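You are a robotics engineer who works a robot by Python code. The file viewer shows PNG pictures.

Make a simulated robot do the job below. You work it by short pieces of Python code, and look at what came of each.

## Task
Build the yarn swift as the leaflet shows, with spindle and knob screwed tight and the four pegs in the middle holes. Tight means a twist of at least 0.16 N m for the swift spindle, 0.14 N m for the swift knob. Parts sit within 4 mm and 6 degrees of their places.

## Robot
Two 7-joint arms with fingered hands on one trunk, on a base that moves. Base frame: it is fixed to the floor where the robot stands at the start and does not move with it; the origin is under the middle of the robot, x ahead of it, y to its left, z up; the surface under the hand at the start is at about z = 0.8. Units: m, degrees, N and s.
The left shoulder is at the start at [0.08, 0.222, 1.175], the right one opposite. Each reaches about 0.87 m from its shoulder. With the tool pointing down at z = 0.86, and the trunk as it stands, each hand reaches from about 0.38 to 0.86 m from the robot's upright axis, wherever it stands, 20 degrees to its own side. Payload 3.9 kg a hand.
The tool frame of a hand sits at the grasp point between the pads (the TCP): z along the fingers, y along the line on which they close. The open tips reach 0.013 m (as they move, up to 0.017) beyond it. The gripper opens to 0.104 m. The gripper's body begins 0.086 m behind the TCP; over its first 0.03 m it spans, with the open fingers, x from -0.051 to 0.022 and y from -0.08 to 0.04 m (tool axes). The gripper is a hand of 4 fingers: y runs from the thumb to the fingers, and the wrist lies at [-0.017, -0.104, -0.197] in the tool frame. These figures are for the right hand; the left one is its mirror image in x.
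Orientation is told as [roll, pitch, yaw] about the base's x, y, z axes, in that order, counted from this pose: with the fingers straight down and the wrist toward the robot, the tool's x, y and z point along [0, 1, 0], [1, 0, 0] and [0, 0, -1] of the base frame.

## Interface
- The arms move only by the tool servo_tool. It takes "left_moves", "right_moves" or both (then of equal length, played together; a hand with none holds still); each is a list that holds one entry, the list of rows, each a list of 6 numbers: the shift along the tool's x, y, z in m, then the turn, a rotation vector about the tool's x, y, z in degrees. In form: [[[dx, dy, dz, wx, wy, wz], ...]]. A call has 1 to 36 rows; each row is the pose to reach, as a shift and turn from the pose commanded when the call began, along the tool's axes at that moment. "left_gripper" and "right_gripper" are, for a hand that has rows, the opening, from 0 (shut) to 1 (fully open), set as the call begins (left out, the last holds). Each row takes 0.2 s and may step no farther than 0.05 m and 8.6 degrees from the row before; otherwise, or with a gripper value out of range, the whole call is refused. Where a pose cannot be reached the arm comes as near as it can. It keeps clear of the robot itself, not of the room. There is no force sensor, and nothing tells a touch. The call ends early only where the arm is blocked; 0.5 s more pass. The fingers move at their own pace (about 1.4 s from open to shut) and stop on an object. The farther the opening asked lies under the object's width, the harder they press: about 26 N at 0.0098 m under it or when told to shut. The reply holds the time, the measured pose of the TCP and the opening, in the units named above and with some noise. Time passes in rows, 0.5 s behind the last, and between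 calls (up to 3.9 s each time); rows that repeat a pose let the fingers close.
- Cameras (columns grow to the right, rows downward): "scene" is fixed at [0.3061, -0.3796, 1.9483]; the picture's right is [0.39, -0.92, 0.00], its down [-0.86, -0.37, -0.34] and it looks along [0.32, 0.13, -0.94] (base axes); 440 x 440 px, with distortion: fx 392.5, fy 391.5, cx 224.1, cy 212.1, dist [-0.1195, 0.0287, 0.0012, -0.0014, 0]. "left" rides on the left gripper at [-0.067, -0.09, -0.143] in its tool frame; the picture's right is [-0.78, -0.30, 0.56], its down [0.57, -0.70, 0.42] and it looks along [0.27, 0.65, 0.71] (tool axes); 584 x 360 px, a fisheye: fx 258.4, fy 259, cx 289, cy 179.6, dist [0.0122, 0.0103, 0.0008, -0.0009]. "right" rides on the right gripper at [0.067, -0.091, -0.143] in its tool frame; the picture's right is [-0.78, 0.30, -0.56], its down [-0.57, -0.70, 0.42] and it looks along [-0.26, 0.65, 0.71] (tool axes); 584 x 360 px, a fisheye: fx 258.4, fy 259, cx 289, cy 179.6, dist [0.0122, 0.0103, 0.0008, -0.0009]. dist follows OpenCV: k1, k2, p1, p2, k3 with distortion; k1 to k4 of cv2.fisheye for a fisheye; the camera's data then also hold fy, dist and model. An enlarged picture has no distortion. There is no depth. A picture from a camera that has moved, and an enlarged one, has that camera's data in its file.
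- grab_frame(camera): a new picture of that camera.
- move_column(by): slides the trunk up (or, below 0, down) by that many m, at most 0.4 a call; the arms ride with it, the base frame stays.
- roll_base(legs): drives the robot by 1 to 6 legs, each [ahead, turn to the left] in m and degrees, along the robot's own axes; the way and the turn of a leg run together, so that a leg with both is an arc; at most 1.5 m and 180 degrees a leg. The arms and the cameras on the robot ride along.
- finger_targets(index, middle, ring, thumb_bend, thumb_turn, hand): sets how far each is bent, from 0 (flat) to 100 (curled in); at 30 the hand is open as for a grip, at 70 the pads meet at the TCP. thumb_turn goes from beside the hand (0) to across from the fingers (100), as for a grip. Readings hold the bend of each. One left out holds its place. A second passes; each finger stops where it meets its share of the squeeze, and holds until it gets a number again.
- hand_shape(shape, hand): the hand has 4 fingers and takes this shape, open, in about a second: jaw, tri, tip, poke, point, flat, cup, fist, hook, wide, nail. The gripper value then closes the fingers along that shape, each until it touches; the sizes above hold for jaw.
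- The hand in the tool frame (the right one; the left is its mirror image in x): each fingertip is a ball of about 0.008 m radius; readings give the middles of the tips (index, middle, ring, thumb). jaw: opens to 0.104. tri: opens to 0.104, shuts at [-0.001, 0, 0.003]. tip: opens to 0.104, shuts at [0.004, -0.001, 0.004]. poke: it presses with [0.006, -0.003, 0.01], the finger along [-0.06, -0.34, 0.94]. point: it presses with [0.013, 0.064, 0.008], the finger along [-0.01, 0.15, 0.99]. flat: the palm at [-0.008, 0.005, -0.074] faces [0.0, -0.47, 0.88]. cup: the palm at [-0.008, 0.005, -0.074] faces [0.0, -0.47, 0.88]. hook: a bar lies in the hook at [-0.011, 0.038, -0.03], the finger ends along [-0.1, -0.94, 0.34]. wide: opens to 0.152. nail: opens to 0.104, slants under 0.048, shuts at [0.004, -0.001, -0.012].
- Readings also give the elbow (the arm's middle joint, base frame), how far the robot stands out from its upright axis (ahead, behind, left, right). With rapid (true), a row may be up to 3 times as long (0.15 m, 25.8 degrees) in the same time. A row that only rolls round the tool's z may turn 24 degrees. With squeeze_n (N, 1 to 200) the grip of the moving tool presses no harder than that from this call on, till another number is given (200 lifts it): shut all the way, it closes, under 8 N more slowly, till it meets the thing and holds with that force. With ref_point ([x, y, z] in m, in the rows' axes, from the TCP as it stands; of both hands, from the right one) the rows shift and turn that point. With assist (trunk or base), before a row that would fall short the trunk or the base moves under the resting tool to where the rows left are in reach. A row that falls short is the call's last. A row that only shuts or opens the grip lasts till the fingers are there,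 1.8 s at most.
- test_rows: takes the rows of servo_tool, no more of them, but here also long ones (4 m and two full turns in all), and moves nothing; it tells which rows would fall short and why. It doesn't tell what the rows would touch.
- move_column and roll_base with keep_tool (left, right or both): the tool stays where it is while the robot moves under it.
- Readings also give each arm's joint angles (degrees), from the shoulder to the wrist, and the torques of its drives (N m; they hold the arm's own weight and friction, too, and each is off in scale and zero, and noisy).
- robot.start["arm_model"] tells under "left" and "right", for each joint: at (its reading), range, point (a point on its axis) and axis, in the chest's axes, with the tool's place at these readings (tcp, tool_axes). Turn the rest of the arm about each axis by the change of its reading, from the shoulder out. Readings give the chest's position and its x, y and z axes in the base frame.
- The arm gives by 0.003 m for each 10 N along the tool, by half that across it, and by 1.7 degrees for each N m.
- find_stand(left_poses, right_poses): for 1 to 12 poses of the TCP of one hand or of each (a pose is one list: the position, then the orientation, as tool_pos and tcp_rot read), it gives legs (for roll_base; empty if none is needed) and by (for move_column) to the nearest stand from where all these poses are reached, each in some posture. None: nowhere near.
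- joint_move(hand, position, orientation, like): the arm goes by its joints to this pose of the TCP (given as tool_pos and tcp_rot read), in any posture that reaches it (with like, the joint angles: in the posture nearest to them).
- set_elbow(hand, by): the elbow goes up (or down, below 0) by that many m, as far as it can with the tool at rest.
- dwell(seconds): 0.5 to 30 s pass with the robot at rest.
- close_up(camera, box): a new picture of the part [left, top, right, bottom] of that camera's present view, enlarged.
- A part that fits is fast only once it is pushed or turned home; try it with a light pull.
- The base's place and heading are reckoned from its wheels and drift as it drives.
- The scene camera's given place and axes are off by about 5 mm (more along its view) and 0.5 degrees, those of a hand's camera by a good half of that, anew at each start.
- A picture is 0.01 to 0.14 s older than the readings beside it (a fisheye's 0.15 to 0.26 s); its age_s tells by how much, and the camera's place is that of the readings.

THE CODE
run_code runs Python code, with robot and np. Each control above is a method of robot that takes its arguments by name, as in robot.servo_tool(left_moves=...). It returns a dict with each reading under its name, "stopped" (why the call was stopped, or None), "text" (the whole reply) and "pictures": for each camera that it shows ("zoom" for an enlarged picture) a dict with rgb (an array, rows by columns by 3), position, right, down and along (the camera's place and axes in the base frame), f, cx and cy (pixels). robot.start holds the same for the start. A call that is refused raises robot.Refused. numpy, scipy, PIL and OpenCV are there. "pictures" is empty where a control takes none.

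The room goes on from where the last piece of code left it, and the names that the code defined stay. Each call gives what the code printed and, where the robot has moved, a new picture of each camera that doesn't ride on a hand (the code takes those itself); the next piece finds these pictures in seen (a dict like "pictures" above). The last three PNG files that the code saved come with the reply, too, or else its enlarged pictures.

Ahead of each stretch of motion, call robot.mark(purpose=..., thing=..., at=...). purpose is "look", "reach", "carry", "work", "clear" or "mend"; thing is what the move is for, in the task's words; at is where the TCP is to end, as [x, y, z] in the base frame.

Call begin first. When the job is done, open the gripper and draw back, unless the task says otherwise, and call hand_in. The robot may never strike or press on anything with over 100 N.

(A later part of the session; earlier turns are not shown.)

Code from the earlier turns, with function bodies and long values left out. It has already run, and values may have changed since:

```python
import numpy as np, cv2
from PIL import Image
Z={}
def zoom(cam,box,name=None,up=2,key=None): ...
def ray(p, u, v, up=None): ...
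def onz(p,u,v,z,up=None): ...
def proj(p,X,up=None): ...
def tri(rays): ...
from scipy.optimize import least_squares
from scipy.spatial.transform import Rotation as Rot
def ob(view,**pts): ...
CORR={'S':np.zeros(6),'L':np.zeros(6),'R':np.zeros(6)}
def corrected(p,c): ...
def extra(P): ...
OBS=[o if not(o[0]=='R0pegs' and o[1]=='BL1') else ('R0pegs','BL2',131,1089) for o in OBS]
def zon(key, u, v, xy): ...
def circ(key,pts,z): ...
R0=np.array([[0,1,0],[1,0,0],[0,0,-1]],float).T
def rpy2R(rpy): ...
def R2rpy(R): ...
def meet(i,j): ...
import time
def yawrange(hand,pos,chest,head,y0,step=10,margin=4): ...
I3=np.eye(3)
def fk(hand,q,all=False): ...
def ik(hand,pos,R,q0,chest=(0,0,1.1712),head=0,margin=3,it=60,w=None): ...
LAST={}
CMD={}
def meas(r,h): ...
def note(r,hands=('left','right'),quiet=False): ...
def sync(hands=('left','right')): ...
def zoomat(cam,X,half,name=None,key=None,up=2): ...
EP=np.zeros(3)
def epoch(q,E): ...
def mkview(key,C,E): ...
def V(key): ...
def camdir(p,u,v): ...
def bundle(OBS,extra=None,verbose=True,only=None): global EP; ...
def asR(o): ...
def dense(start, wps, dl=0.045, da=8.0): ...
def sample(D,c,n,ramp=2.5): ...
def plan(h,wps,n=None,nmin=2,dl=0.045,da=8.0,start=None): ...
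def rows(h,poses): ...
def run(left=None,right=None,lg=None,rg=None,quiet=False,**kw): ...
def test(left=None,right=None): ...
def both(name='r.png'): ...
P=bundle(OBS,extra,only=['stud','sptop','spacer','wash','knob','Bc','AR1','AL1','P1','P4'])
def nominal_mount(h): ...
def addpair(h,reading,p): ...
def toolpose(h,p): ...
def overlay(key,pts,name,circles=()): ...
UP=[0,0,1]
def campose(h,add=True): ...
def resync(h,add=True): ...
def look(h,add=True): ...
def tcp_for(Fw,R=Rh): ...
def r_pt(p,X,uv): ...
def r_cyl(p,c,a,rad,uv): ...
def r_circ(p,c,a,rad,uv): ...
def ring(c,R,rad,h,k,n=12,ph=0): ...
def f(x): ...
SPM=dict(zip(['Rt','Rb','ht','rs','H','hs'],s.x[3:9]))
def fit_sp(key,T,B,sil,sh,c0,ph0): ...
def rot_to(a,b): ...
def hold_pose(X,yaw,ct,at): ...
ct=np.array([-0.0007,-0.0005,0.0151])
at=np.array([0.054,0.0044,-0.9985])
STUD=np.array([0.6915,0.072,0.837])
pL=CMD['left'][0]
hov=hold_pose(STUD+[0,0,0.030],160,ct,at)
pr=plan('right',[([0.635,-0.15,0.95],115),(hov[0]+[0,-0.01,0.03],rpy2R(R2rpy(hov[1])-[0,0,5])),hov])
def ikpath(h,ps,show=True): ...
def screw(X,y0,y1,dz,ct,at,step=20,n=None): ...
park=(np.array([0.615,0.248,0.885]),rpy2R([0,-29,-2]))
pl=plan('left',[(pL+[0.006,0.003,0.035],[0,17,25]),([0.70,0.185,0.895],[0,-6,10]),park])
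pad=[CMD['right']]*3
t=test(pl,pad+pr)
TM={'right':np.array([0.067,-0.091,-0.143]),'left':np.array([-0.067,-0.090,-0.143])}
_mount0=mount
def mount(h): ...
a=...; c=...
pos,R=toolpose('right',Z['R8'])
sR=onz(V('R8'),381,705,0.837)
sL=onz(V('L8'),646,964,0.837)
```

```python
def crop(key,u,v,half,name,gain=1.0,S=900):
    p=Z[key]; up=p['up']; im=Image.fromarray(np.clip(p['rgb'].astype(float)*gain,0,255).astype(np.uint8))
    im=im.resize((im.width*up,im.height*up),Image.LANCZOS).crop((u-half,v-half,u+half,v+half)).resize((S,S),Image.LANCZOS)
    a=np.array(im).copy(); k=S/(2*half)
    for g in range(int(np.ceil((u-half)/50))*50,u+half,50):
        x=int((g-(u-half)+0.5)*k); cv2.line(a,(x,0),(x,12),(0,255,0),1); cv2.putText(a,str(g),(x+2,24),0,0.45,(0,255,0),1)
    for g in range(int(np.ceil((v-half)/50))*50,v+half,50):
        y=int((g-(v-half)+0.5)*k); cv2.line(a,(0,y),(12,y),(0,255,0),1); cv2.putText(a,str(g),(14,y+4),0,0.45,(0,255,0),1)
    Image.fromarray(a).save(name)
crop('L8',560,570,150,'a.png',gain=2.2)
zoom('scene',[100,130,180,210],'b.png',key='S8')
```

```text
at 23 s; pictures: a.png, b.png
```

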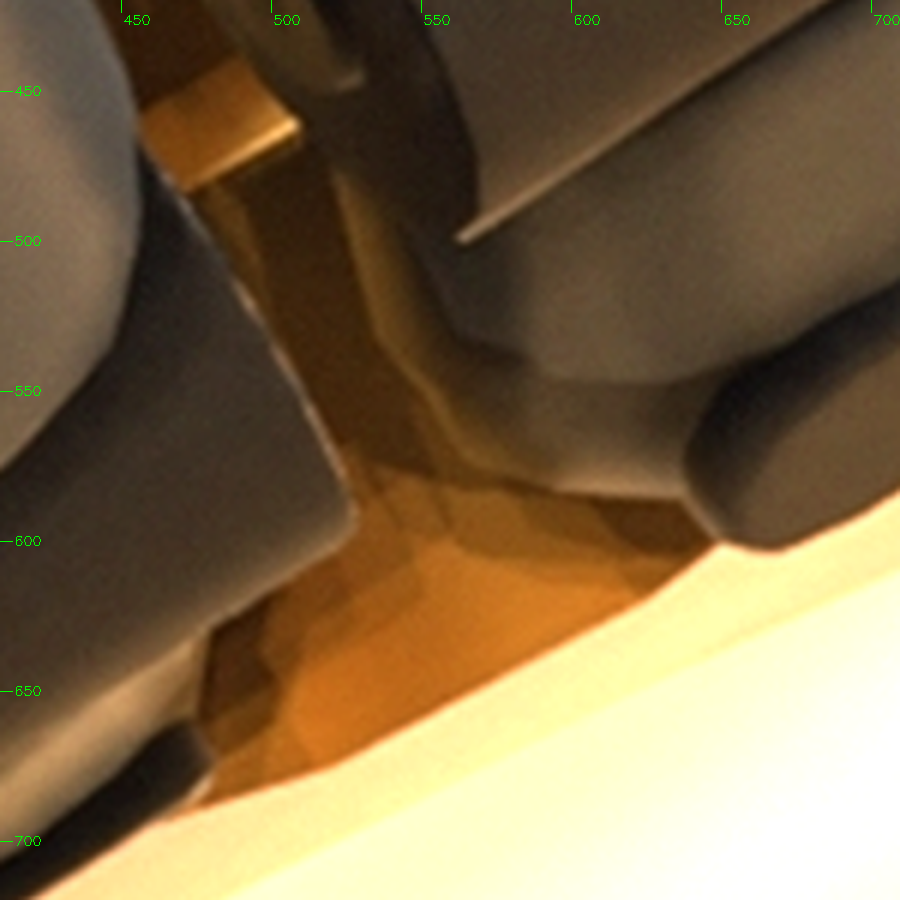

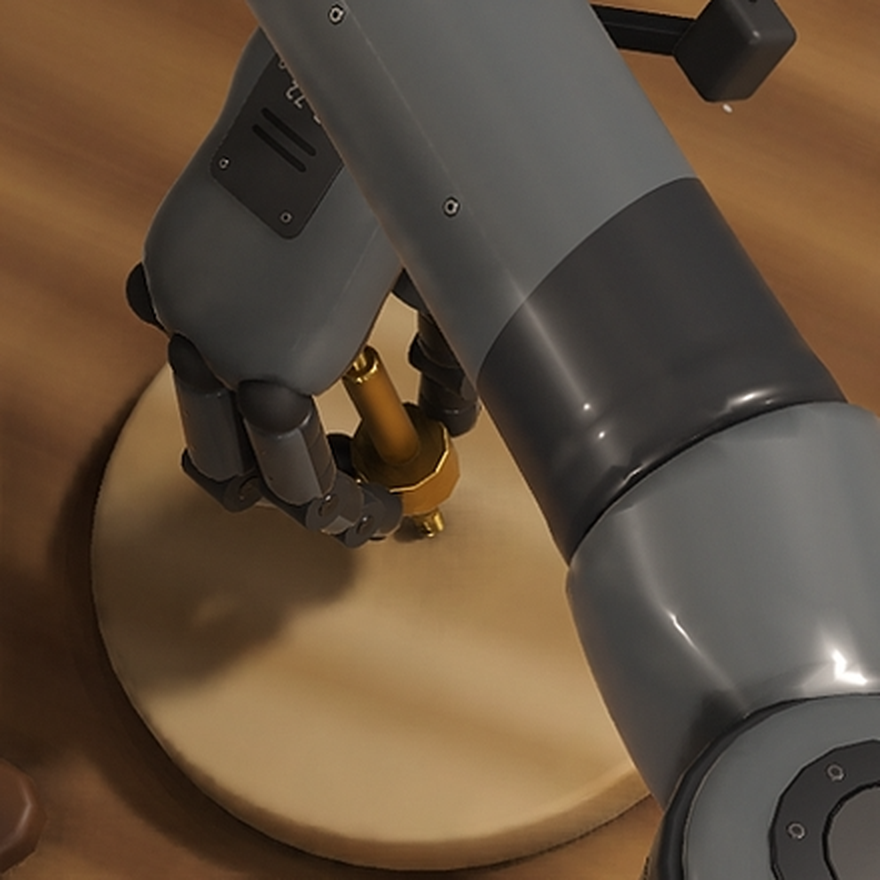

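```python
Ra=rot_to(UP,a); ph=np.radians(197.49)
def f(x):
    D=x[:3];dl=x[3:6];ds=x[6:9]; o=r_pt(V('R8'),c+D+x[9]*(c-V('R8')['position'])/0.19,(381,705))
    o+=r_pt(V('L8'),c+D+dl,(646,964))+r_pt(V('L8'),ring(c+dl,Ra,SPM['Rb'],0.0003,-2,ph=ph),(520,675))+r_pt(V('L8'),ring(c+dl,Ra,SPM['Rb'],0.0003,-1,ph=ph),(626,618))
    o2=r_pt(V('S7base'),c+D+ds,(392,453))+r_pt(V('S8'),c+ds+a*0.0653,(361,366))
    return np.r_[np.array(o)/0.15,np.array(o2)/0.8,dl/0.003,ds/0.003,x[9]/0.001]
s=least_squares(f,np.r_[0.003,0.003,-0.03,np.zeros(7)],x_scale=0.001); print(s.x*1000,np.round(s.fun,1),np.sqrt(np.diag(np.linalg.inv(s.jac.T@s.jac)))*1000)
D=s.x[:3]; print('stud in right-camera frame',c+D)
```

```text
[  2.1411   4.8718 -34.4623  -2.3155  -2.57     3.1366  -0.3343  -2.9976
  -1.955    0.0829] [-0.5 -0.8 -0.2  0.6  0.9  0.3 -0.6 -1.  -0.2  0.   0.1 -0.2 -0.8 -0.6
 -0.5  0.8  0.8  0.7 -0.8 -0.9  1.  -0.1 -1.  -0.7  0.1] [0.1727 0.173  0.2986 2.2704 1.1837 1.0128 1.0856 1.2291 2.6205 0.9972]
stud in right-camera frame [0.6909 0.0767 0.8327]
at 23 s; pictures: none, as the robot has not moved
```

```python
zoom('right',[0,30,100,200],'a.png',key='R8arms')
zoomat('left',P['knob'],35,'b.png','L8knob',up=1)
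zoom('left',[455,0,555,60],'c.png',key='L8rack')
```

```text
at 23 s; pictures: a.png, b.png, c.png
```

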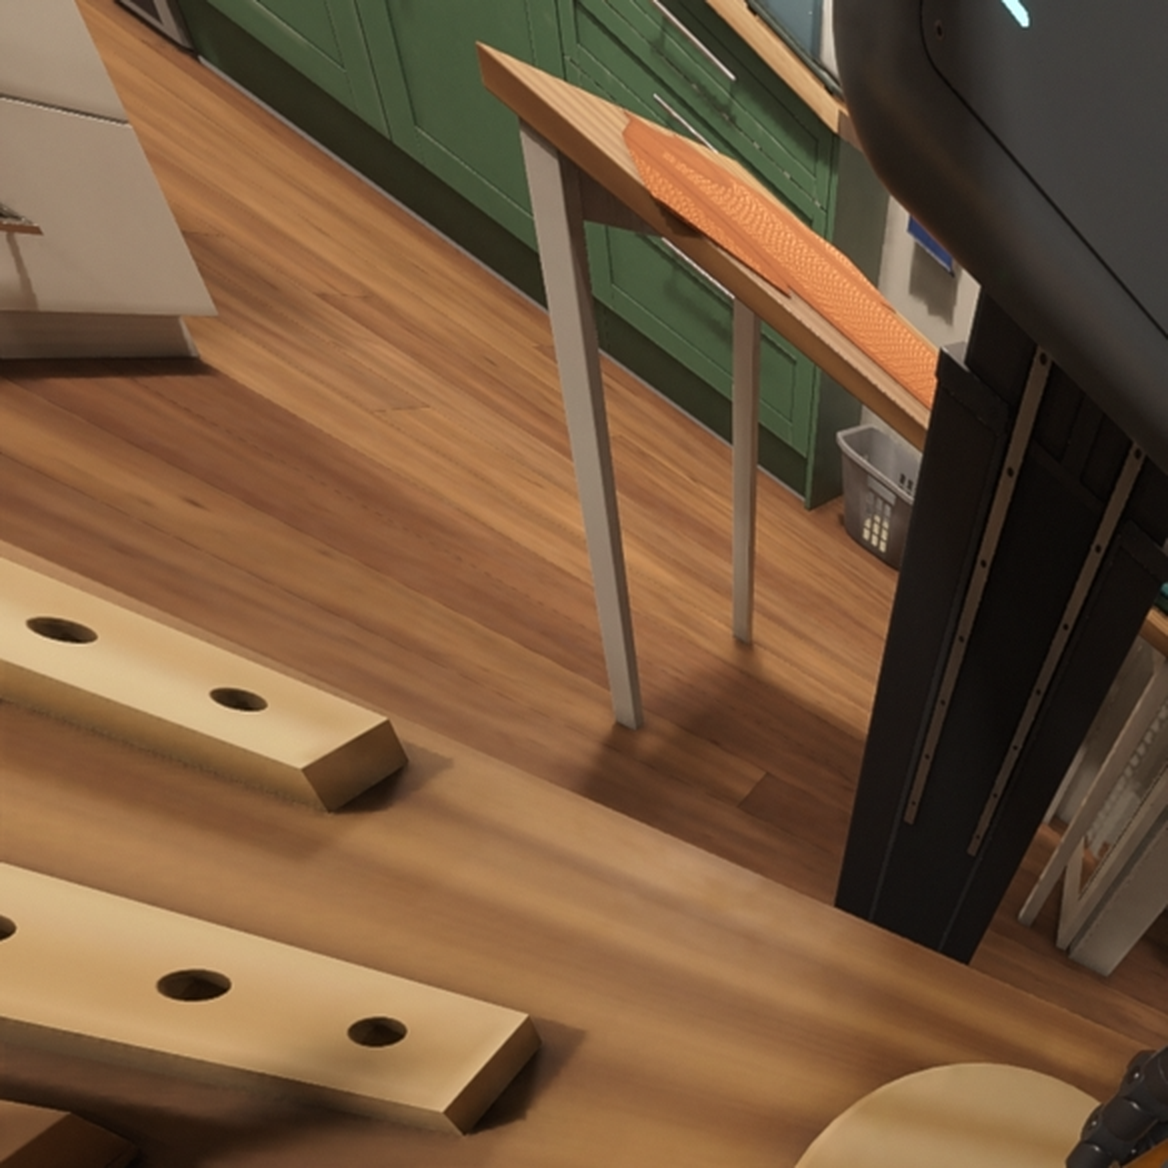

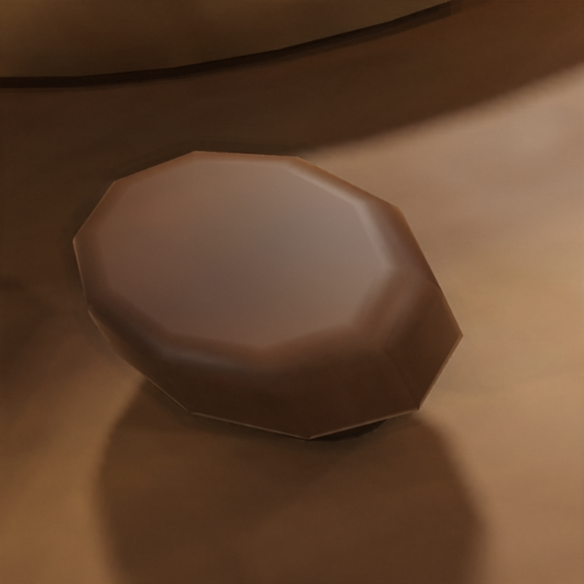

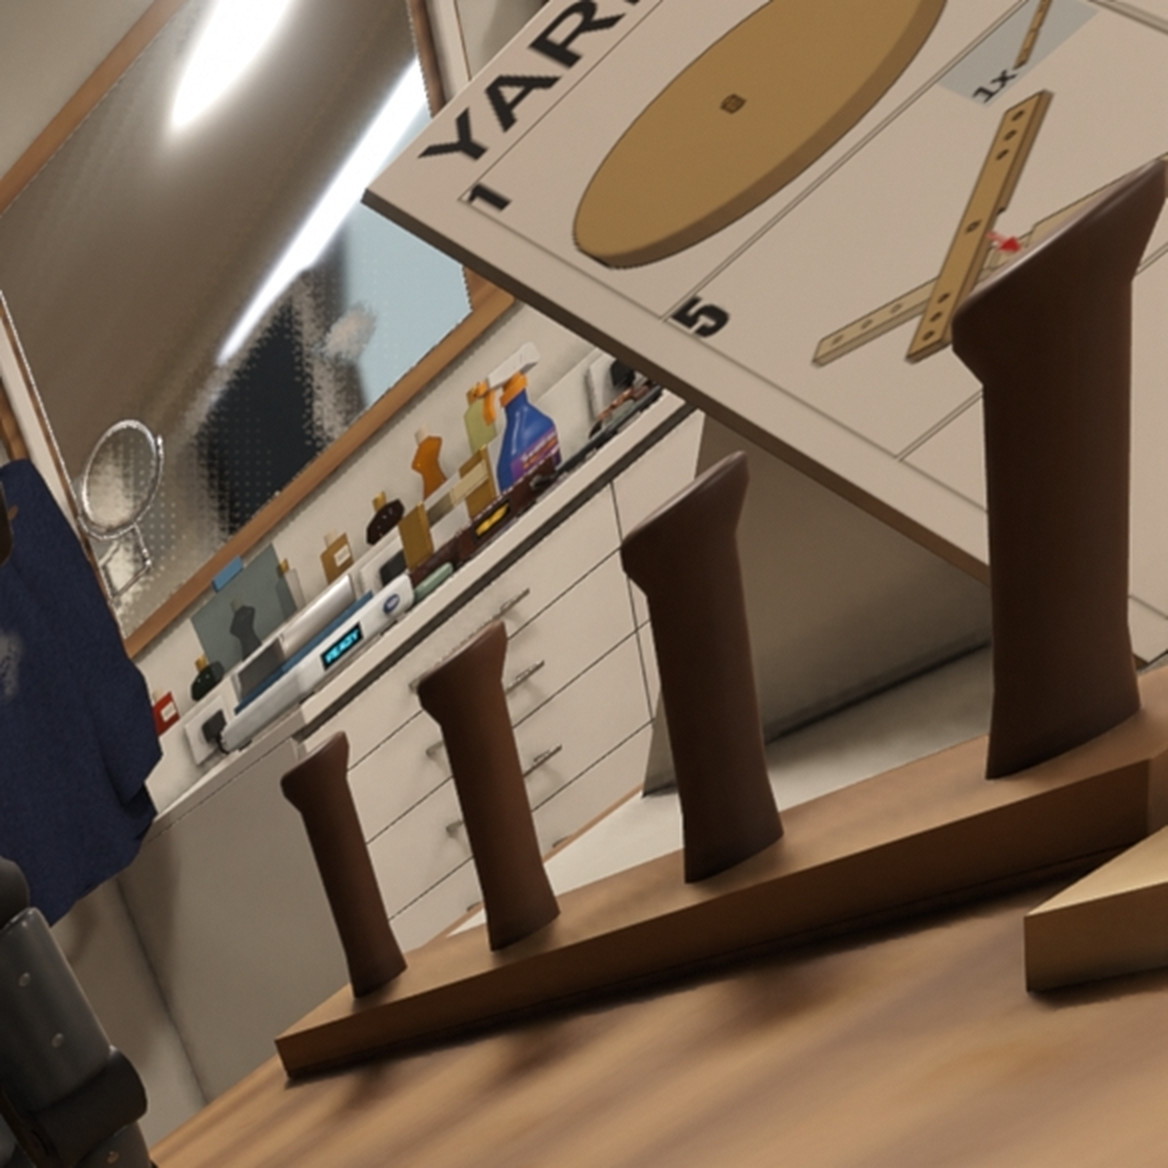

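```python
import re
ob('R8arms',AL1=(238,699.5),AL2=(62,630),ALf=(303,768),BL1=(377,1032),BL2=(194,985),BLn=(529,1014),BLf=(443,1114))
ob('L8knob',knob=(243,253)); ob('L8rack',P4=(313,755),P3=(461,650),P2=(683,497),BLf=(1025,914))
ob('S7base',stud2=(392,453),BL1=(847,750)); ob('L7stud',stud2=(267,243)); ob('R7stud',stud2=(306,316)); ob('L8',stud2=(646,964)); ob('R8',stud2=(381,705))
ob('L3stud',stud=(619,540))
STOP={}
def stopid(k): return re.match(r'[A-Z]\d*',k).group(0)
def mkview(key,C,E,ST=None):
    q=corrected(Z[key],C[key[0]]); sid=stopid(key)
    if ST is not None and sid in ST: q=corrected(q,ST[sid])
    return epoch(q,E) if key[0]=='S' or sid[1:]=='0' else q
def bundle(OBS,extra=None,verbose=True,only=None,st=0.0007,sr=0.08):
    global EP
    names=sorted({o[1] for o in OBS}); names=[n for n in names if len({o[0] for o in OBS if o[1]==n})>1]
    obs=[o for o in OBS if o[1] in names]
    X0=np.array([P[n] if n in P else tri([ray(V(o[0]),o[2],o[3]) for o in obs if o[1]==n])[0] for n in names])
    keys=sorted({o[0] for o in obs}); sids=sorted({stopid(k) for k in keys if k[0]!='S'}); nc=21+6*len(sids)
    ki=np.array([keys.index(o[0]) for o in obs]); ni=np.array([names.index(o[1]) for o in obs])
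    dc=np.array([camdir(Z[o[0]],o[2],o[3]) for o in obs])
    sig={'S':np.r_[[.004,.004,.007],[np.radians(.4)]*3],'L':np.r_[[.002,.002,.003],[np.radians(.25)]*3],'R':np.r_[[.002,.002,.003],[np.radians(.25)]*3]}
    def unpack(x): return {'S':x[:6],'L':x[6:12],'R':x[12:18]},x[18:21],dict(zip(sids,x[21:nc].reshape(-1,6))),x[nc:].reshape(-1,3)
    cache={}; vc={}
    def res(x,det=False):
        C,E,ST,X=unpack(x); vs=[]
        for k in keys:
            hk=(k,C[k[0]].tobytes(),E.tobytes(),ST.get(stopid(k),E).tobytes())
            if hk not in vc:
                v=mkview(k,C,E,ST); vc[hk]=(v['position'],np.array([v['right'],v['down'],v['along']]).T)
            vs.append(vc[hk])
        o=np.array([v[0] for v in vs])[ki]; d=np.einsum('nij,nj->ni',np.array([v[1] for v in vs])[ki],dc)
        e=X[ni]-o; rng=(e*d).sum(1); e=e-d*rng[:,None]
        if det: return np.linalg.norm(e,axis=1)*1000
        w=(e/(0.00015+0.0002*np.minimum(rng,1))[:,None]).ravel(); w=np.sign(w)*np.sqrt(2*(np.sqrt(1+w*w)-1)+1e-18)
        out=[w]+[C[k]/sig[k] for k in 'SLR']+[E/[.004,.002,.005],((X-X0)/0.1).ravel(),(x[21:nc].reshape(-1,6)/np.r_[[st]*3,[np.radians(sr)]*3]).ravel()]
        if extra: out.append(np.array(extra(dict(zip(names,X)))))
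        return np.concatenate(out)
    s=least_squares(res,np.r_[CORR['S'],CORR['L'],CORR['R'],EP,np.zeros(6*len(sids)),X0.ravel()],x_scale=0.001,max_nfev=40)
    C,EP,ST,X=unpack(s.x); CORR.update(C); STOP.clear(); STOP.update(ST); Pn=dict(zip(names,X))
    if verbose:
        sd=np.sqrt(np.diag(np.linalg.inv(s.jac.T@s.jac)))
        for i,k in enumerate('SLR'): print(k,C[k][:3]*1000,np.degrees(C[k][3:]),'sd',np.round(sd[6*i:6*i+3]*1000,1))
        print('EP',EP)
        for k in ST: print(k,np.round(ST[k][:3]*1000,1),np.round(np.degrees(ST[k][3:]),2),end=' | ')
        print('\n'+'; '.join('%s %s'%(n,Pn[n]) for n in Pn if only is None or n in only))
        D=res(s.x,True); print('rms',np.sqrt(np.mean(D**2)),[(o[0],o[1],round(float(d),1)) for o,d in zip(obs,D) if d>0.6])
    return Pn
t0=time.time(); P=bundle(OBS,extra,only=['stud','stud2','sptop','spacer','wash','knob','Bc','AR1','AL1','P1','P4']); print(time.time()-t0)
c,a=fit_sp('R8',{0:(592,304),1:(516,333),2:(473,404),3:(472,501),4:(517,601)},{1:(412,404),2:(370,471),3:(365,569),4:(408,664)},[(705,341),(860,243),(1005,153),(690,551),(855,466)],[(1014,175),(1020,215)],STUD+[0,0,0.03],np.radians(198))
pos,R=toolpose('right',Z['R8']); print('tool',pos,'bottom',c,'axis',a,'in tool',R.T@(c-pos),R.T@a,'stud',c+D)
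```

```text
S [ 0.9384 -0.7711 -2.143 ] [ 0.1613  0.0697 -0.3885] sd [2.2 2.4 2.1]
L [-1.0441 -0.0313 -0.0752] [ 0.0465 -0.0898 -0.0027] sd [0.9 0.7 1. ]
R [-0.2285 -2.864  -0.0864] [ 0.3328 -0.0525 -0.3671] sd [0.9 0.7 1. ]
EP [-0.0012 -0.0004 -0.0013]
L0 [ 0.1  0.3 -0.7] [ 0.01 -0.05  0.08] | L1 [ 1.1 -0.4  1. ] [-0.05  0.09  0.01] | L2 [-0.2 -0.1  0.1] [ 0.01 -0.01  0.  ] | L3 [-1.4  0.6 -0.1] [-0.03 -0.06  0.01] | L7 [ 0.4 -0.3  0.2] [ 0.01  0.01 -0.01] | L8 [-0.2  0.  -0.5] [ 0.05  0.01 -0.09] | R0 [-0.1 -0.3  0.6] [0.01 0.02 0.02] | R1 [-0.3  0.1  1.1] [ 0.    0.04 -0.02] | R2 [-0.2  0.9 -0.3] [-0.03 -0.03 -0.06] | R7 [-0.2 -0.2 -0.1] [ 0.03 -0.03 -0.01] | R8 [ 0.8 -0.8 -1.4] [ 0.02 -0.01  0.03] | 
AL1 [ 0.544  -0.2315  0.8168]; AR1 [ 0.5432 -0.6324  0.8169]; Bc [ 0.6459 -0.3421  0.8169]; P1 [ 0.7205 -0.1951  0.9235]; P4 [ 0.9008 -0.2034  0.9231]; knob [0.5586 0.1522 0.8249]; spacer [ 0.7024 -0.5782  0.8293]; sptop [ 0.615  -0.6282  0.8743]; stud [0.8468 0.1481 0.8361]; stud2 [0.6905 0.0746 0.8357]; wash [ 0.7101 -0.3835  0.8124]
rms 0.26618613520087975 [('R0base', 'stud', 0.7), ('L0arms', 'ALf', 0.8), ('L0arms', 'BLf', 1.2), ('S0pegs', 'BLn', 0.6)]
4.076055526733398
fit rms 0.08608857450381821 sd [0.3063 0.3239 0.7486 0.2833 0.2632 0.4156] ph 197.378354203896
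tool [0.689  0.0719 0.8829] bottom [0.6882 0.0695 0.8685] axis [0.0045 0.0203 0.9998] in tool [ 0.0018 -0.0002  0.0145] [ 0.0371  0.0096 -0.9993] stud [0.6903 0.0743 0.8341]
at 23 s; pictures: none, as the robot has not moved
```

```python
ct=np.array([0.0014,0.0,0.0147]); at=np.array([0.037,0.008,-1.0]); at/=np.linalg.norm(at)
Xc=CMD['right'][0]+CMD['right'][1]@ct; SC=Xc+D; print('stud in command frame',SC)
g1=hold_pose(SC+[0,0,0.016],160,ct,at); g2=hold_pose(SC+[0,0,0.003],160,ct,at)
robot.mark(purpose='carry',thing='swift spindle',at=[float(x) for x in g2[0]])
r=run(None,plan('right',[g1,g2],n=5)); look('right'); print(r['right_fingertips'])
zoomat('left',STUD+[0,0,0.005],28,'a.png','L9'); zoomat('right',STUD+[0,0,0.03],55,'b.png','R9')
crop('L9',584,584,300,'a.png',gain=1.8)
```

```text
stud in command frame [0.6925 0.0751 0.8331]
t 24.0 stopped None
  right [0.6928, 0.077, 0.8506] [2.0, -0.6, 159.9] w 0.015 elbow [0.5315, -0.1532, 1.11] q [74.8, 5.1, -61.1, 45.9, 102.7, -100.7, -105.0] tq [19.42, 2.32, 5.61, 3.86, 0.04, -0.13, 0.24]
right cam-derived [0.6922 0.0775 0.852 ] [  2.046   -0.6847 159.9392] minus cmd [-1.0256  0.6299  1.3066] [ 0.1462  0.1879 -0.053 ]
[[0.0083, 0.017, 0.0037], [-0.0107, 0.0141, 0.0037], [-0.0302, -0.0045, -0.0651], [0.0, -0.0179, 0.0027]]
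at 24 s; pictures: scene, b.png, a.png
```

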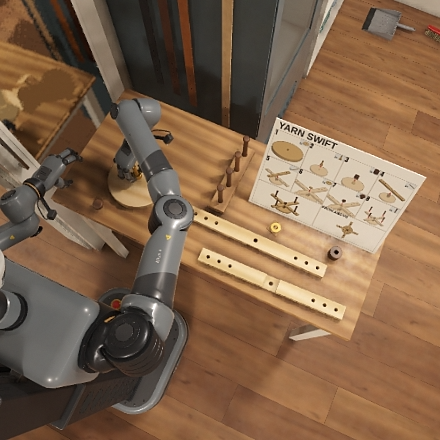

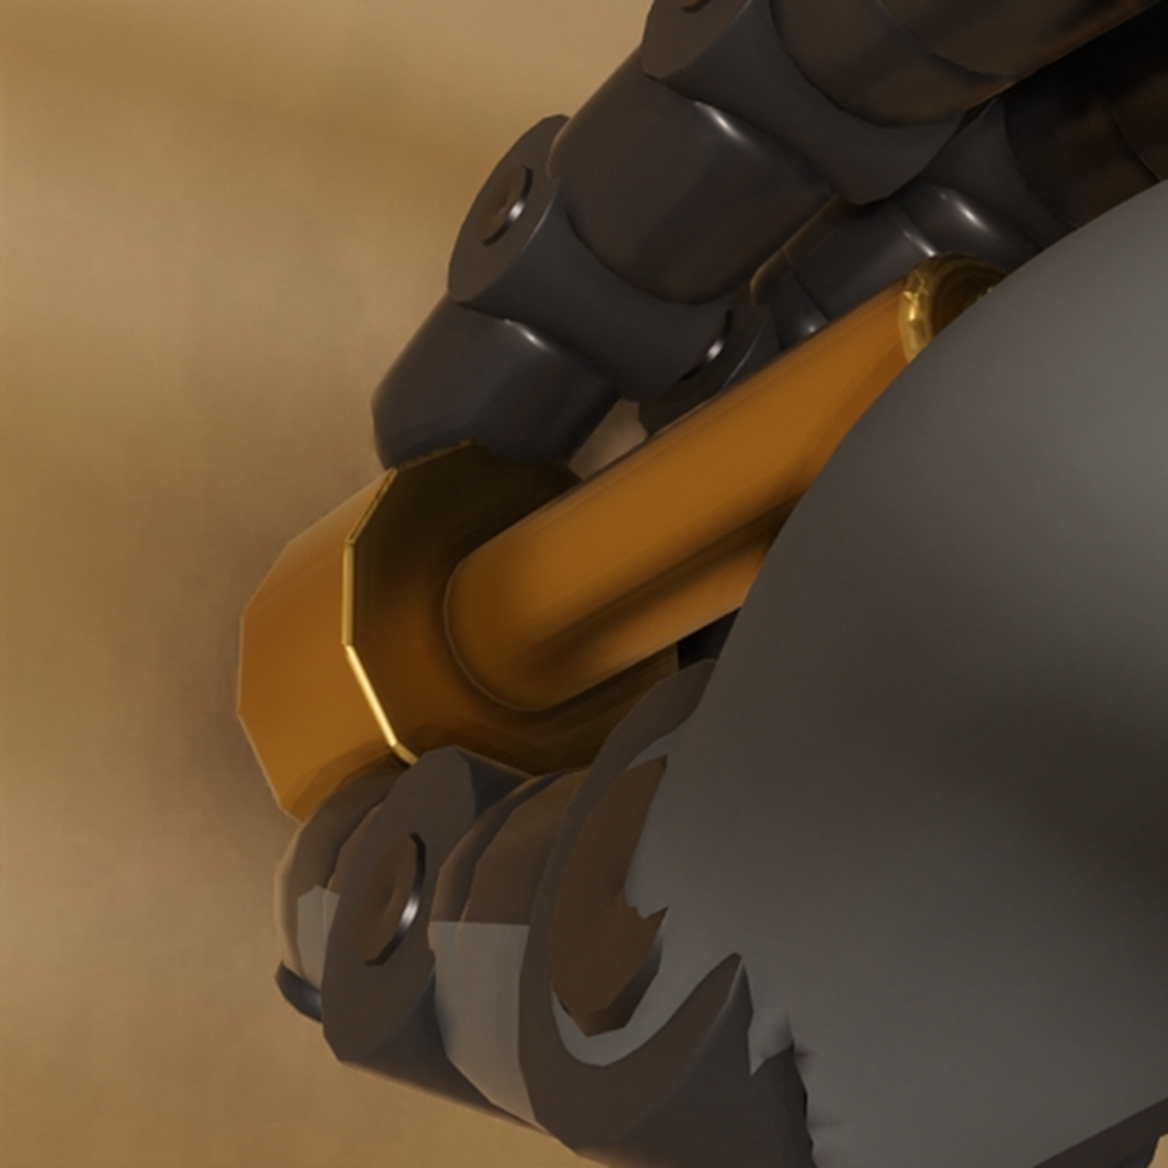

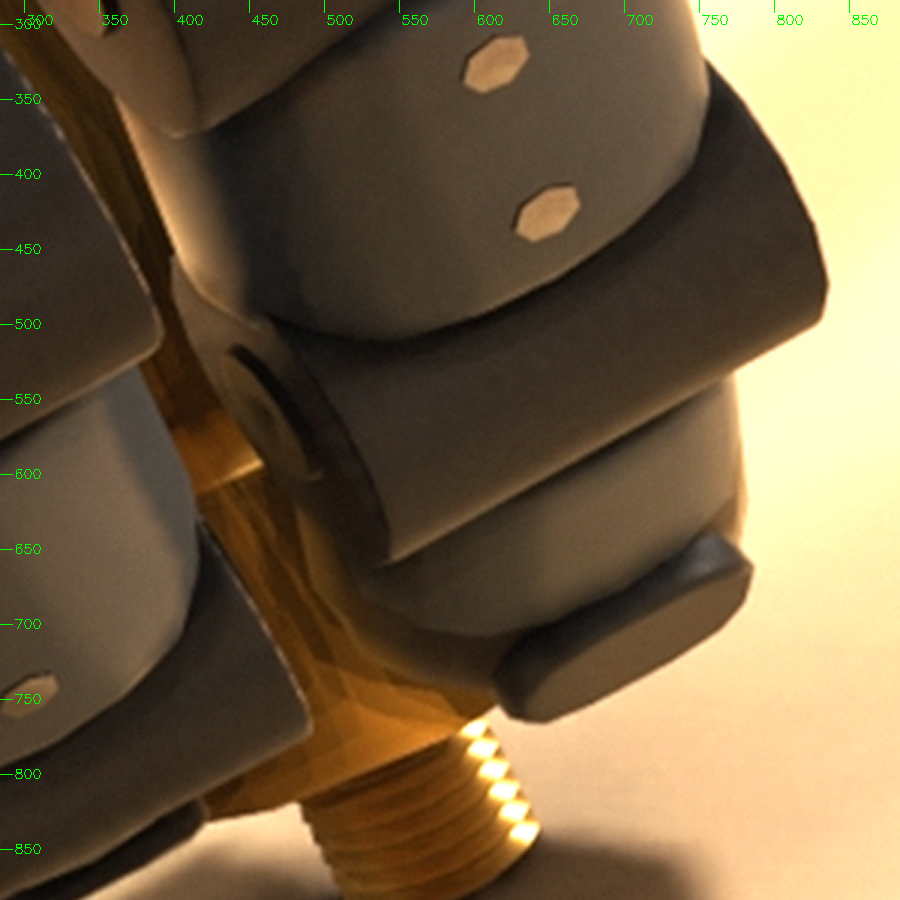

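```python
def samecam(key,ref):
    q=dict(Z[key])
    for k in('position','right','down','along'): q[k]=Z[ref][k]
    return corrected(q,CORR[key[0]])
vL8=V('L8'); vL9=samecam('L9','L8')
sL=onz(vL8,646,964,0.8360); print(sL,[r_cyl(vL9,sL,np.array(UP),0.004,uv) for uv in[(487,823),(510,878),(608,765),(645,836)]])
vd=sL-vL8['position']; vd[2]=0; vd/=np.linalg.norm(vd); lat=np.cross(UP,vd); print('view',vd,'lat',lat)
def f(x):
    cc=sL+x[0]*lat+[0,0,x[1]]
    return np.array(r_pt(vL9,ring(cc,I3,SPM['Rb'],0.0003,-2,ph=ph),(462,826))+r_pt(vL9,ring(cc,I3,SPM['Rb'],0.0003,-1,ph=ph),(593,767)))
s=least_squares(f,[0,0.003],x_scale=0.001); print(s.x*1000,s.fun)
c9,a9=fit_sp('R9',{0:(470,443),1:(391,473),2:(349,544),3:(347,644),4:(393,746)},{1:(287,544),2:(243,612),3:(238,712),4:(282,809)},[(585,479),(740,382),(890,291),(570,695),(738,610)],[(898,315),(905,355)],STUD,np.radians(198))
pos,R=toolpose('right',Z['R9']); print(c9,a9,R.T@(c9-pos),R.T@a9)
```

```text
[0.6896 0.0759 0.836 ] [[np.float64(-0.2709621787244467)], [np.float64(7.86996231265033e-05)], [np.float64(-0.21286921551981258)], [np.float64(-0.1229659172915171)]]
view [ 0.8962 -0.4436  0.    ] lat [ 0.4436  0.8962 -0.    ]
[0.7156 2.4056] [-0.0881 -0.2607  0.059   0.096   0.2568 -0.059 ]
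fit rms 0.09387308425240463 sd [0.3047 0.3449 0.7547 0.2861 0.2697 0.4213] ph 197.22315063301374
[0.6914 0.0752 0.8377] [ 0.0054 -0.0044  1.    ] [ 0.0019 -0.0002  0.0144] [ 0.038   0.0053 -0.9993]
at 24 s; pictures: none, as the robot has not moved
```

```python
SC=SC-0.0006*lat+[0,0,0.0006]
g=hold_pose(SC+[0,0,-0.0035],160,ct,at)
robot.mark(purpose='carry',thing='swift spindle',at=[float(x) for x in g[0]])
r=run(None,[hold_pose(SC+[0,0,0.001],160,ct,at),hold_pose(SC+[0,0,-0.0015],160,ct,at),g]); look('right'); print(r['right_fingertips'])
LB=None
def lzoom(name,key,X=None,half=28):
    return zoomat('left',STUD+[0,0,0.005] if X is None else X,half,name,key)
lzoom('a.png','L10'); zoomat('right',STUD+[0,0,0.03],55,'b.png','R10')
crop('L10',584,684,300,'a.png',gain=1.8)
```

```text
t 25.0 stopped None
  right [0.6925, 0.0751, 0.8448] [2.0, -0.7, 159.9] w 0.015 elbow [0.5302, -0.1517, 1.1044] q [74.5, 4.6, -61.2, 45.0, 102.3, -100.5, -105.6] tq [19.39, 1.83, 5.45, 3.43, -0.12, -0.09, 0.13]
right cam-derived [0.6916 0.0764 0.8443] [  2.1068  -0.6588 159.9279] minus cmd [-1.3341  0.0135 -0.501 ] [ 0.0802  0.1844 -0.0637]
[[0.0083, 0.017, 0.0037], [-0.0107, 0.0141, 0.0037], [-0.0302, -0.0045, -0.0651], [0.001, -0.0189, 0.0032]]
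at 25 s; pictures: scene, b.png, a.png
```

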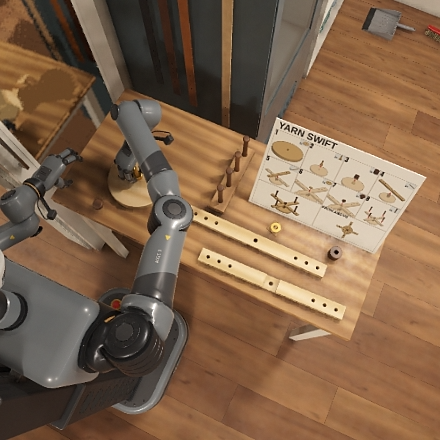

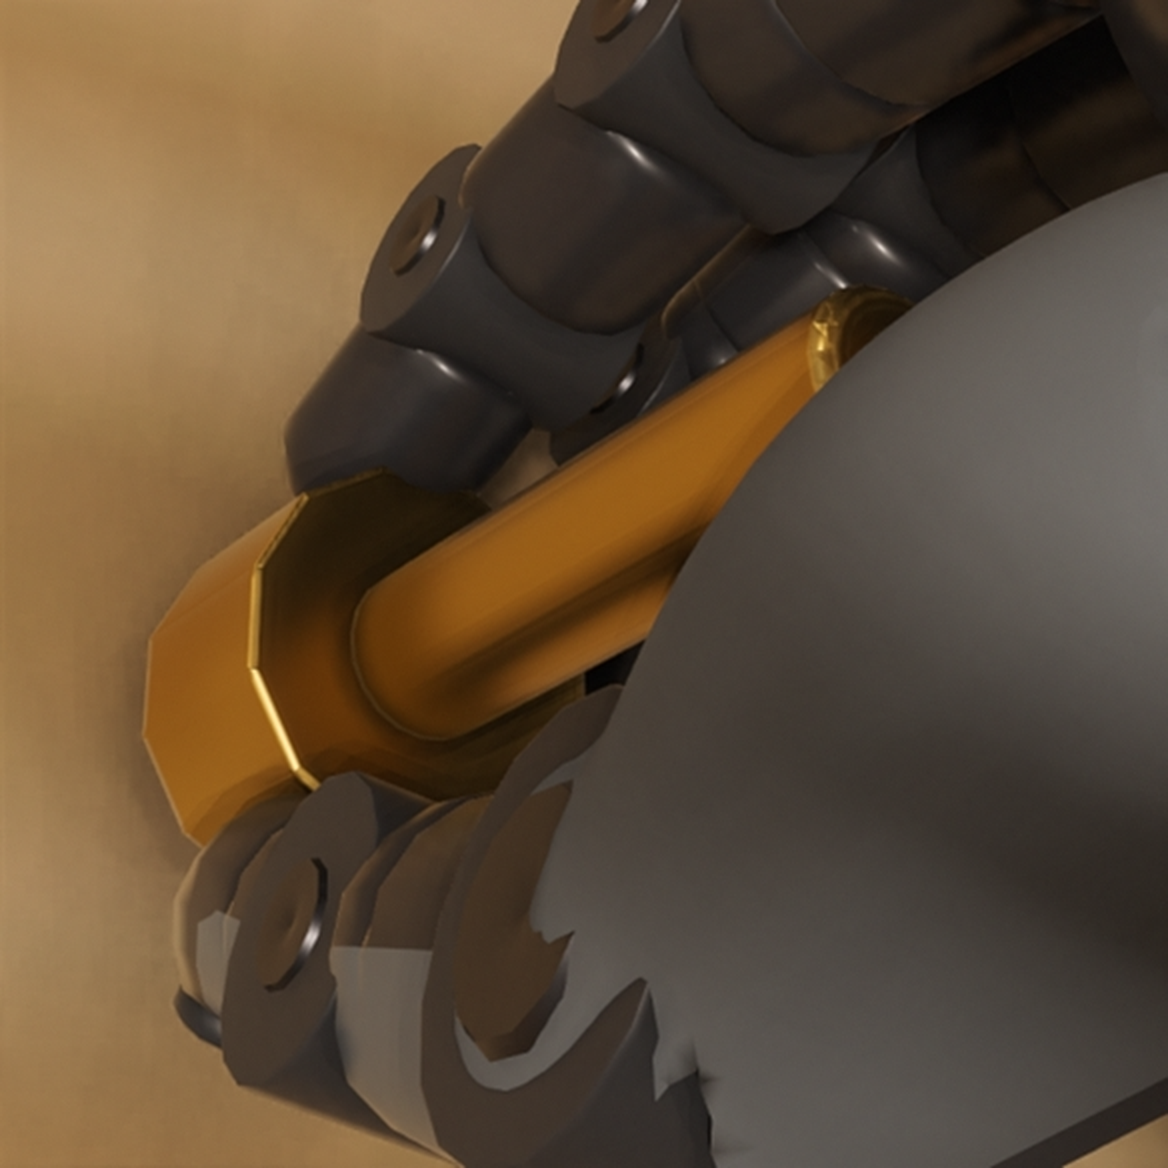

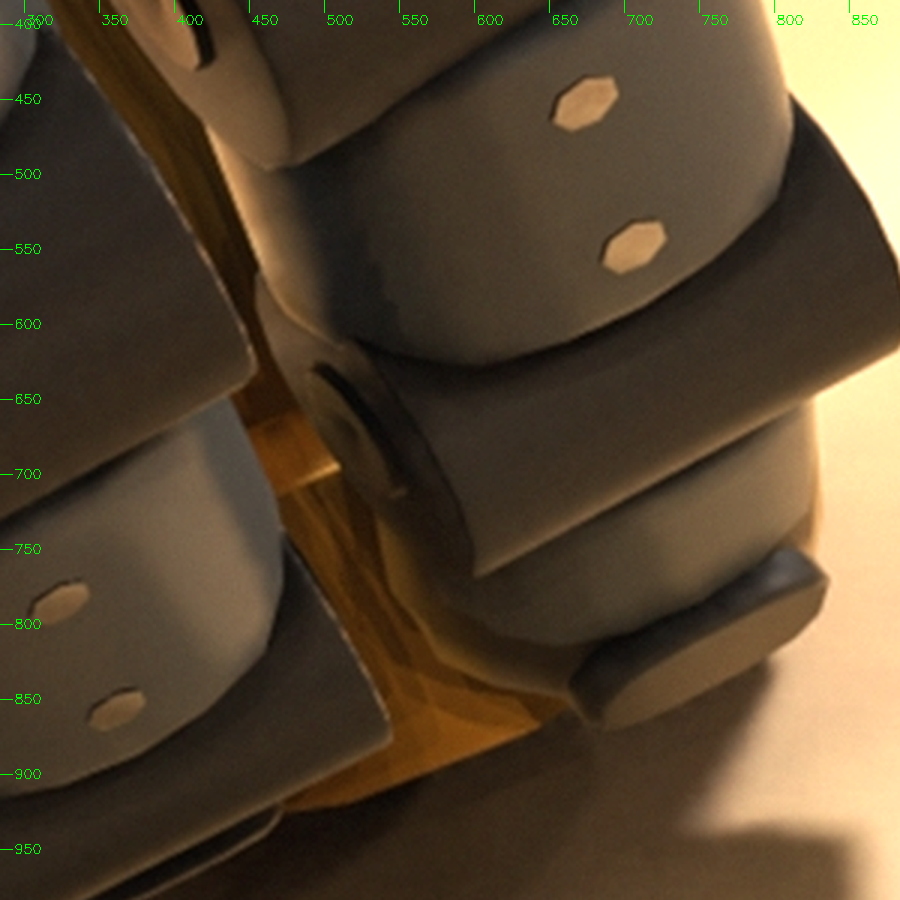

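```python
def collar_h(key,pts,ph=ph):
    v=samecam(key,'L8')
    def f(x):
        cc=sL+x[0]*lat+[0,0,x[1]]
        return np.concatenate([r_pt(v,ring(cc,I3,SPM['Rb'],0.0003,k,ph=ph),uv) for k,uv in pts.items()])
    s=least_squares(f,[0,0.003],x_scale=0.001); return s.x*1000
print(collar_h('L10',{-2:(510,923),-1:(640,868)}))
print([ (Z[k]['cx'],Z[k]['cy'],Z[k]['f']) for k in('L9','L10')])
# finger screw as a marker of the hand's own travel
for k,uv in(('L9',(648,426)),('L10',(706,548))):
    o,d=ray(samecam(k,'L8'),*uv); t=((sL-0.03*vd-o)@vd)/(d@vd); X=o+d*t; print(k,(X-sL)@lat*1000,(X-sL)[2]*1000)
```

```text
[ 0.8469 -6.0968]
[(-903.2, 802.8, 1562.2), (-903.2, 802.8, 1562.2)]
L9 -11.819455154541034 30.73364670309764
L10 -11.84232216681081 21.950786124067978
at 25 s; pictures: none, as the robot has not moved
```

```python
p=lzoom('a.png','L11'); print(p['age_s'],Z['L10']['age_s'],Z['L9']['age_s'],Z['L8']['age_s'],Z['R8']['age_s'])
print([Z[k]['position'] for k in('L8','L9','L10','L11')])
a_=cv2.cvtColor(Z['L10']['rgb'],cv2.COLOR_RGB2GRAY).astype(np.float32); b_=cv2.cvtColor(p['rgb'],cv2.COLOR_RGB2GRAY).astype(np.float32)
print(cv2.phaseCorrelate(a_,b_))
crop('L11',584,684,300,'a.png',gain=1.8)
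```

```text
0.211 0.211 0.239 0.233 0.181
[array([0.4638, 0.1869, 0.9641]), array([0.4638, 0.187 , 0.9642]), array([0.4638, 0.1869, 0.9643]), array([0.4638, 0.1869, 0.9643])]
((0.006011296106748887, -0.004420757123853036), 1.0066087660047742)
at 25 s; pictures: a.png
```

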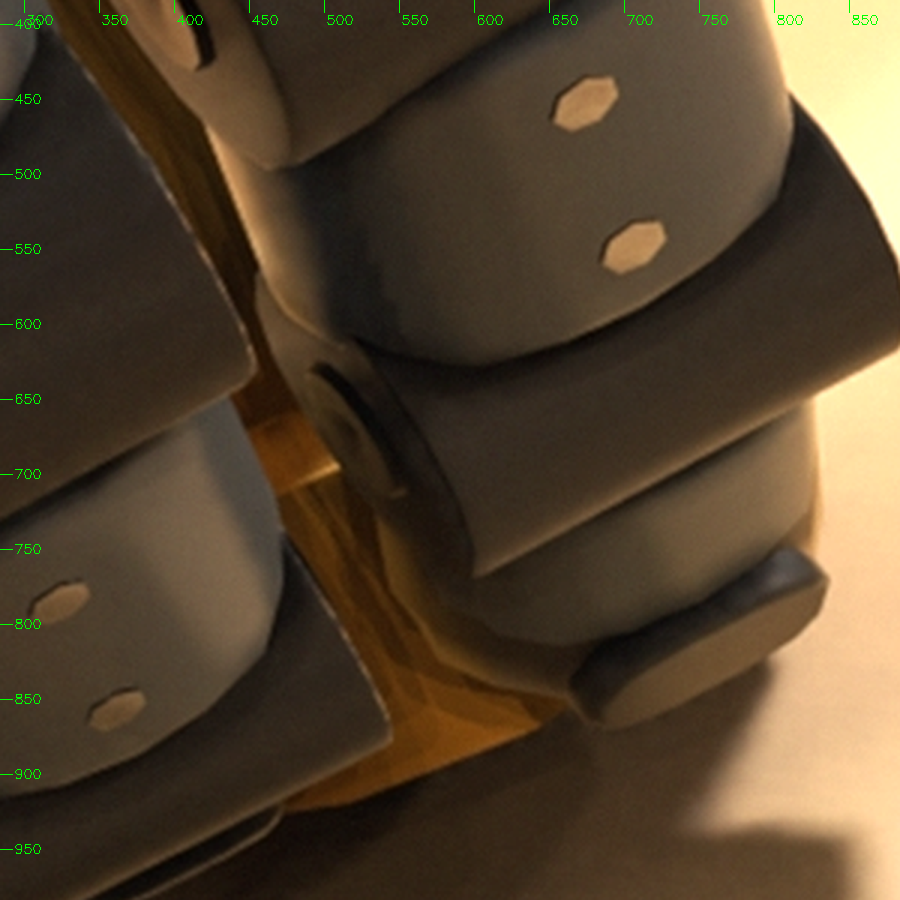

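```python
def screw(X,y0,y1,dz,ct,at,step=8,X1=None,ramp=1.5):
    n=2
    while True:
        k=np.arange(n)+0.5; v=np.minimum(1,np.minimum(k,n-k)/ramp)
        if v.max()/v.sum()*abs(y1-y0)<=step: break
        n+=1
    t=np.cumsum(v)/v.sum(); X=np.array(X); dX=np.zeros(3) if X1 is None else np.array(X1)-X
    return [hold_pose(X+dX*min(1,4*s)+[0,0,dz*s],y0+(y1-y0)*s,ct,at) for s in t]
X0=SC+[0,0,-0.0035]
ps=screw(X0,160,-10,-0.0012,ct,at,X1=X0-0.0005*lat+[0,0,-0.0005]); print(len(ps))
t=test(None,ps)
if 'every row is in reach' in t['text']:
    robot.mark(purpose='work',thing='swift spindle',at=[float(x) for x in ps[-1][0]])
    r=run(None,ps+[ps[-1]]); look('right'); print(r['right_fingertips'])
    lzoom('a.png','L12',STUD+[0,0,0.015],40); zoomat('right',STUD+[0,0,0.02],55,'b.png','R12'); both()
```

```text
23
TEST every row is in reach
right fingertips at the last pose, as now bent (base frame): [[0.709, 0.077, 0.84], [0.703, 0.058, 0.839], [0.681, 0.04, 0.907], [0.672, 0.076, 0.84]]
t 30.0 stopped None
  right [0.692, 0.0709, 0.845] [2.3, -0.6, -10.0] w 0.015 elbow [0.4621, -0.2543, 0.9773] q [43.9, 17.1, -66.4, 101.1, 9.2, -94.8, 87.9] tq [12.46, -2.06, 5.73, 5.21, -0.95, 0.05, 0.19]
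right cam-derived [0.6919 0.0718 0.8448] [ 2.2225 -0.6038 -9.9393] minus cmd [ 0.4181 -0.3668  1.6859] [ 0.0767 -0.1614  0.0701]
[[0.0083, 0.017, 0.0037], [-0.0107, 0.0141, 0.0037], [-0.0302, -0.0045, -0.0651], [0.001, -0.0189, 0.0032]]
at 30 s; pictures: scene, a.png, b.png, r.png
```

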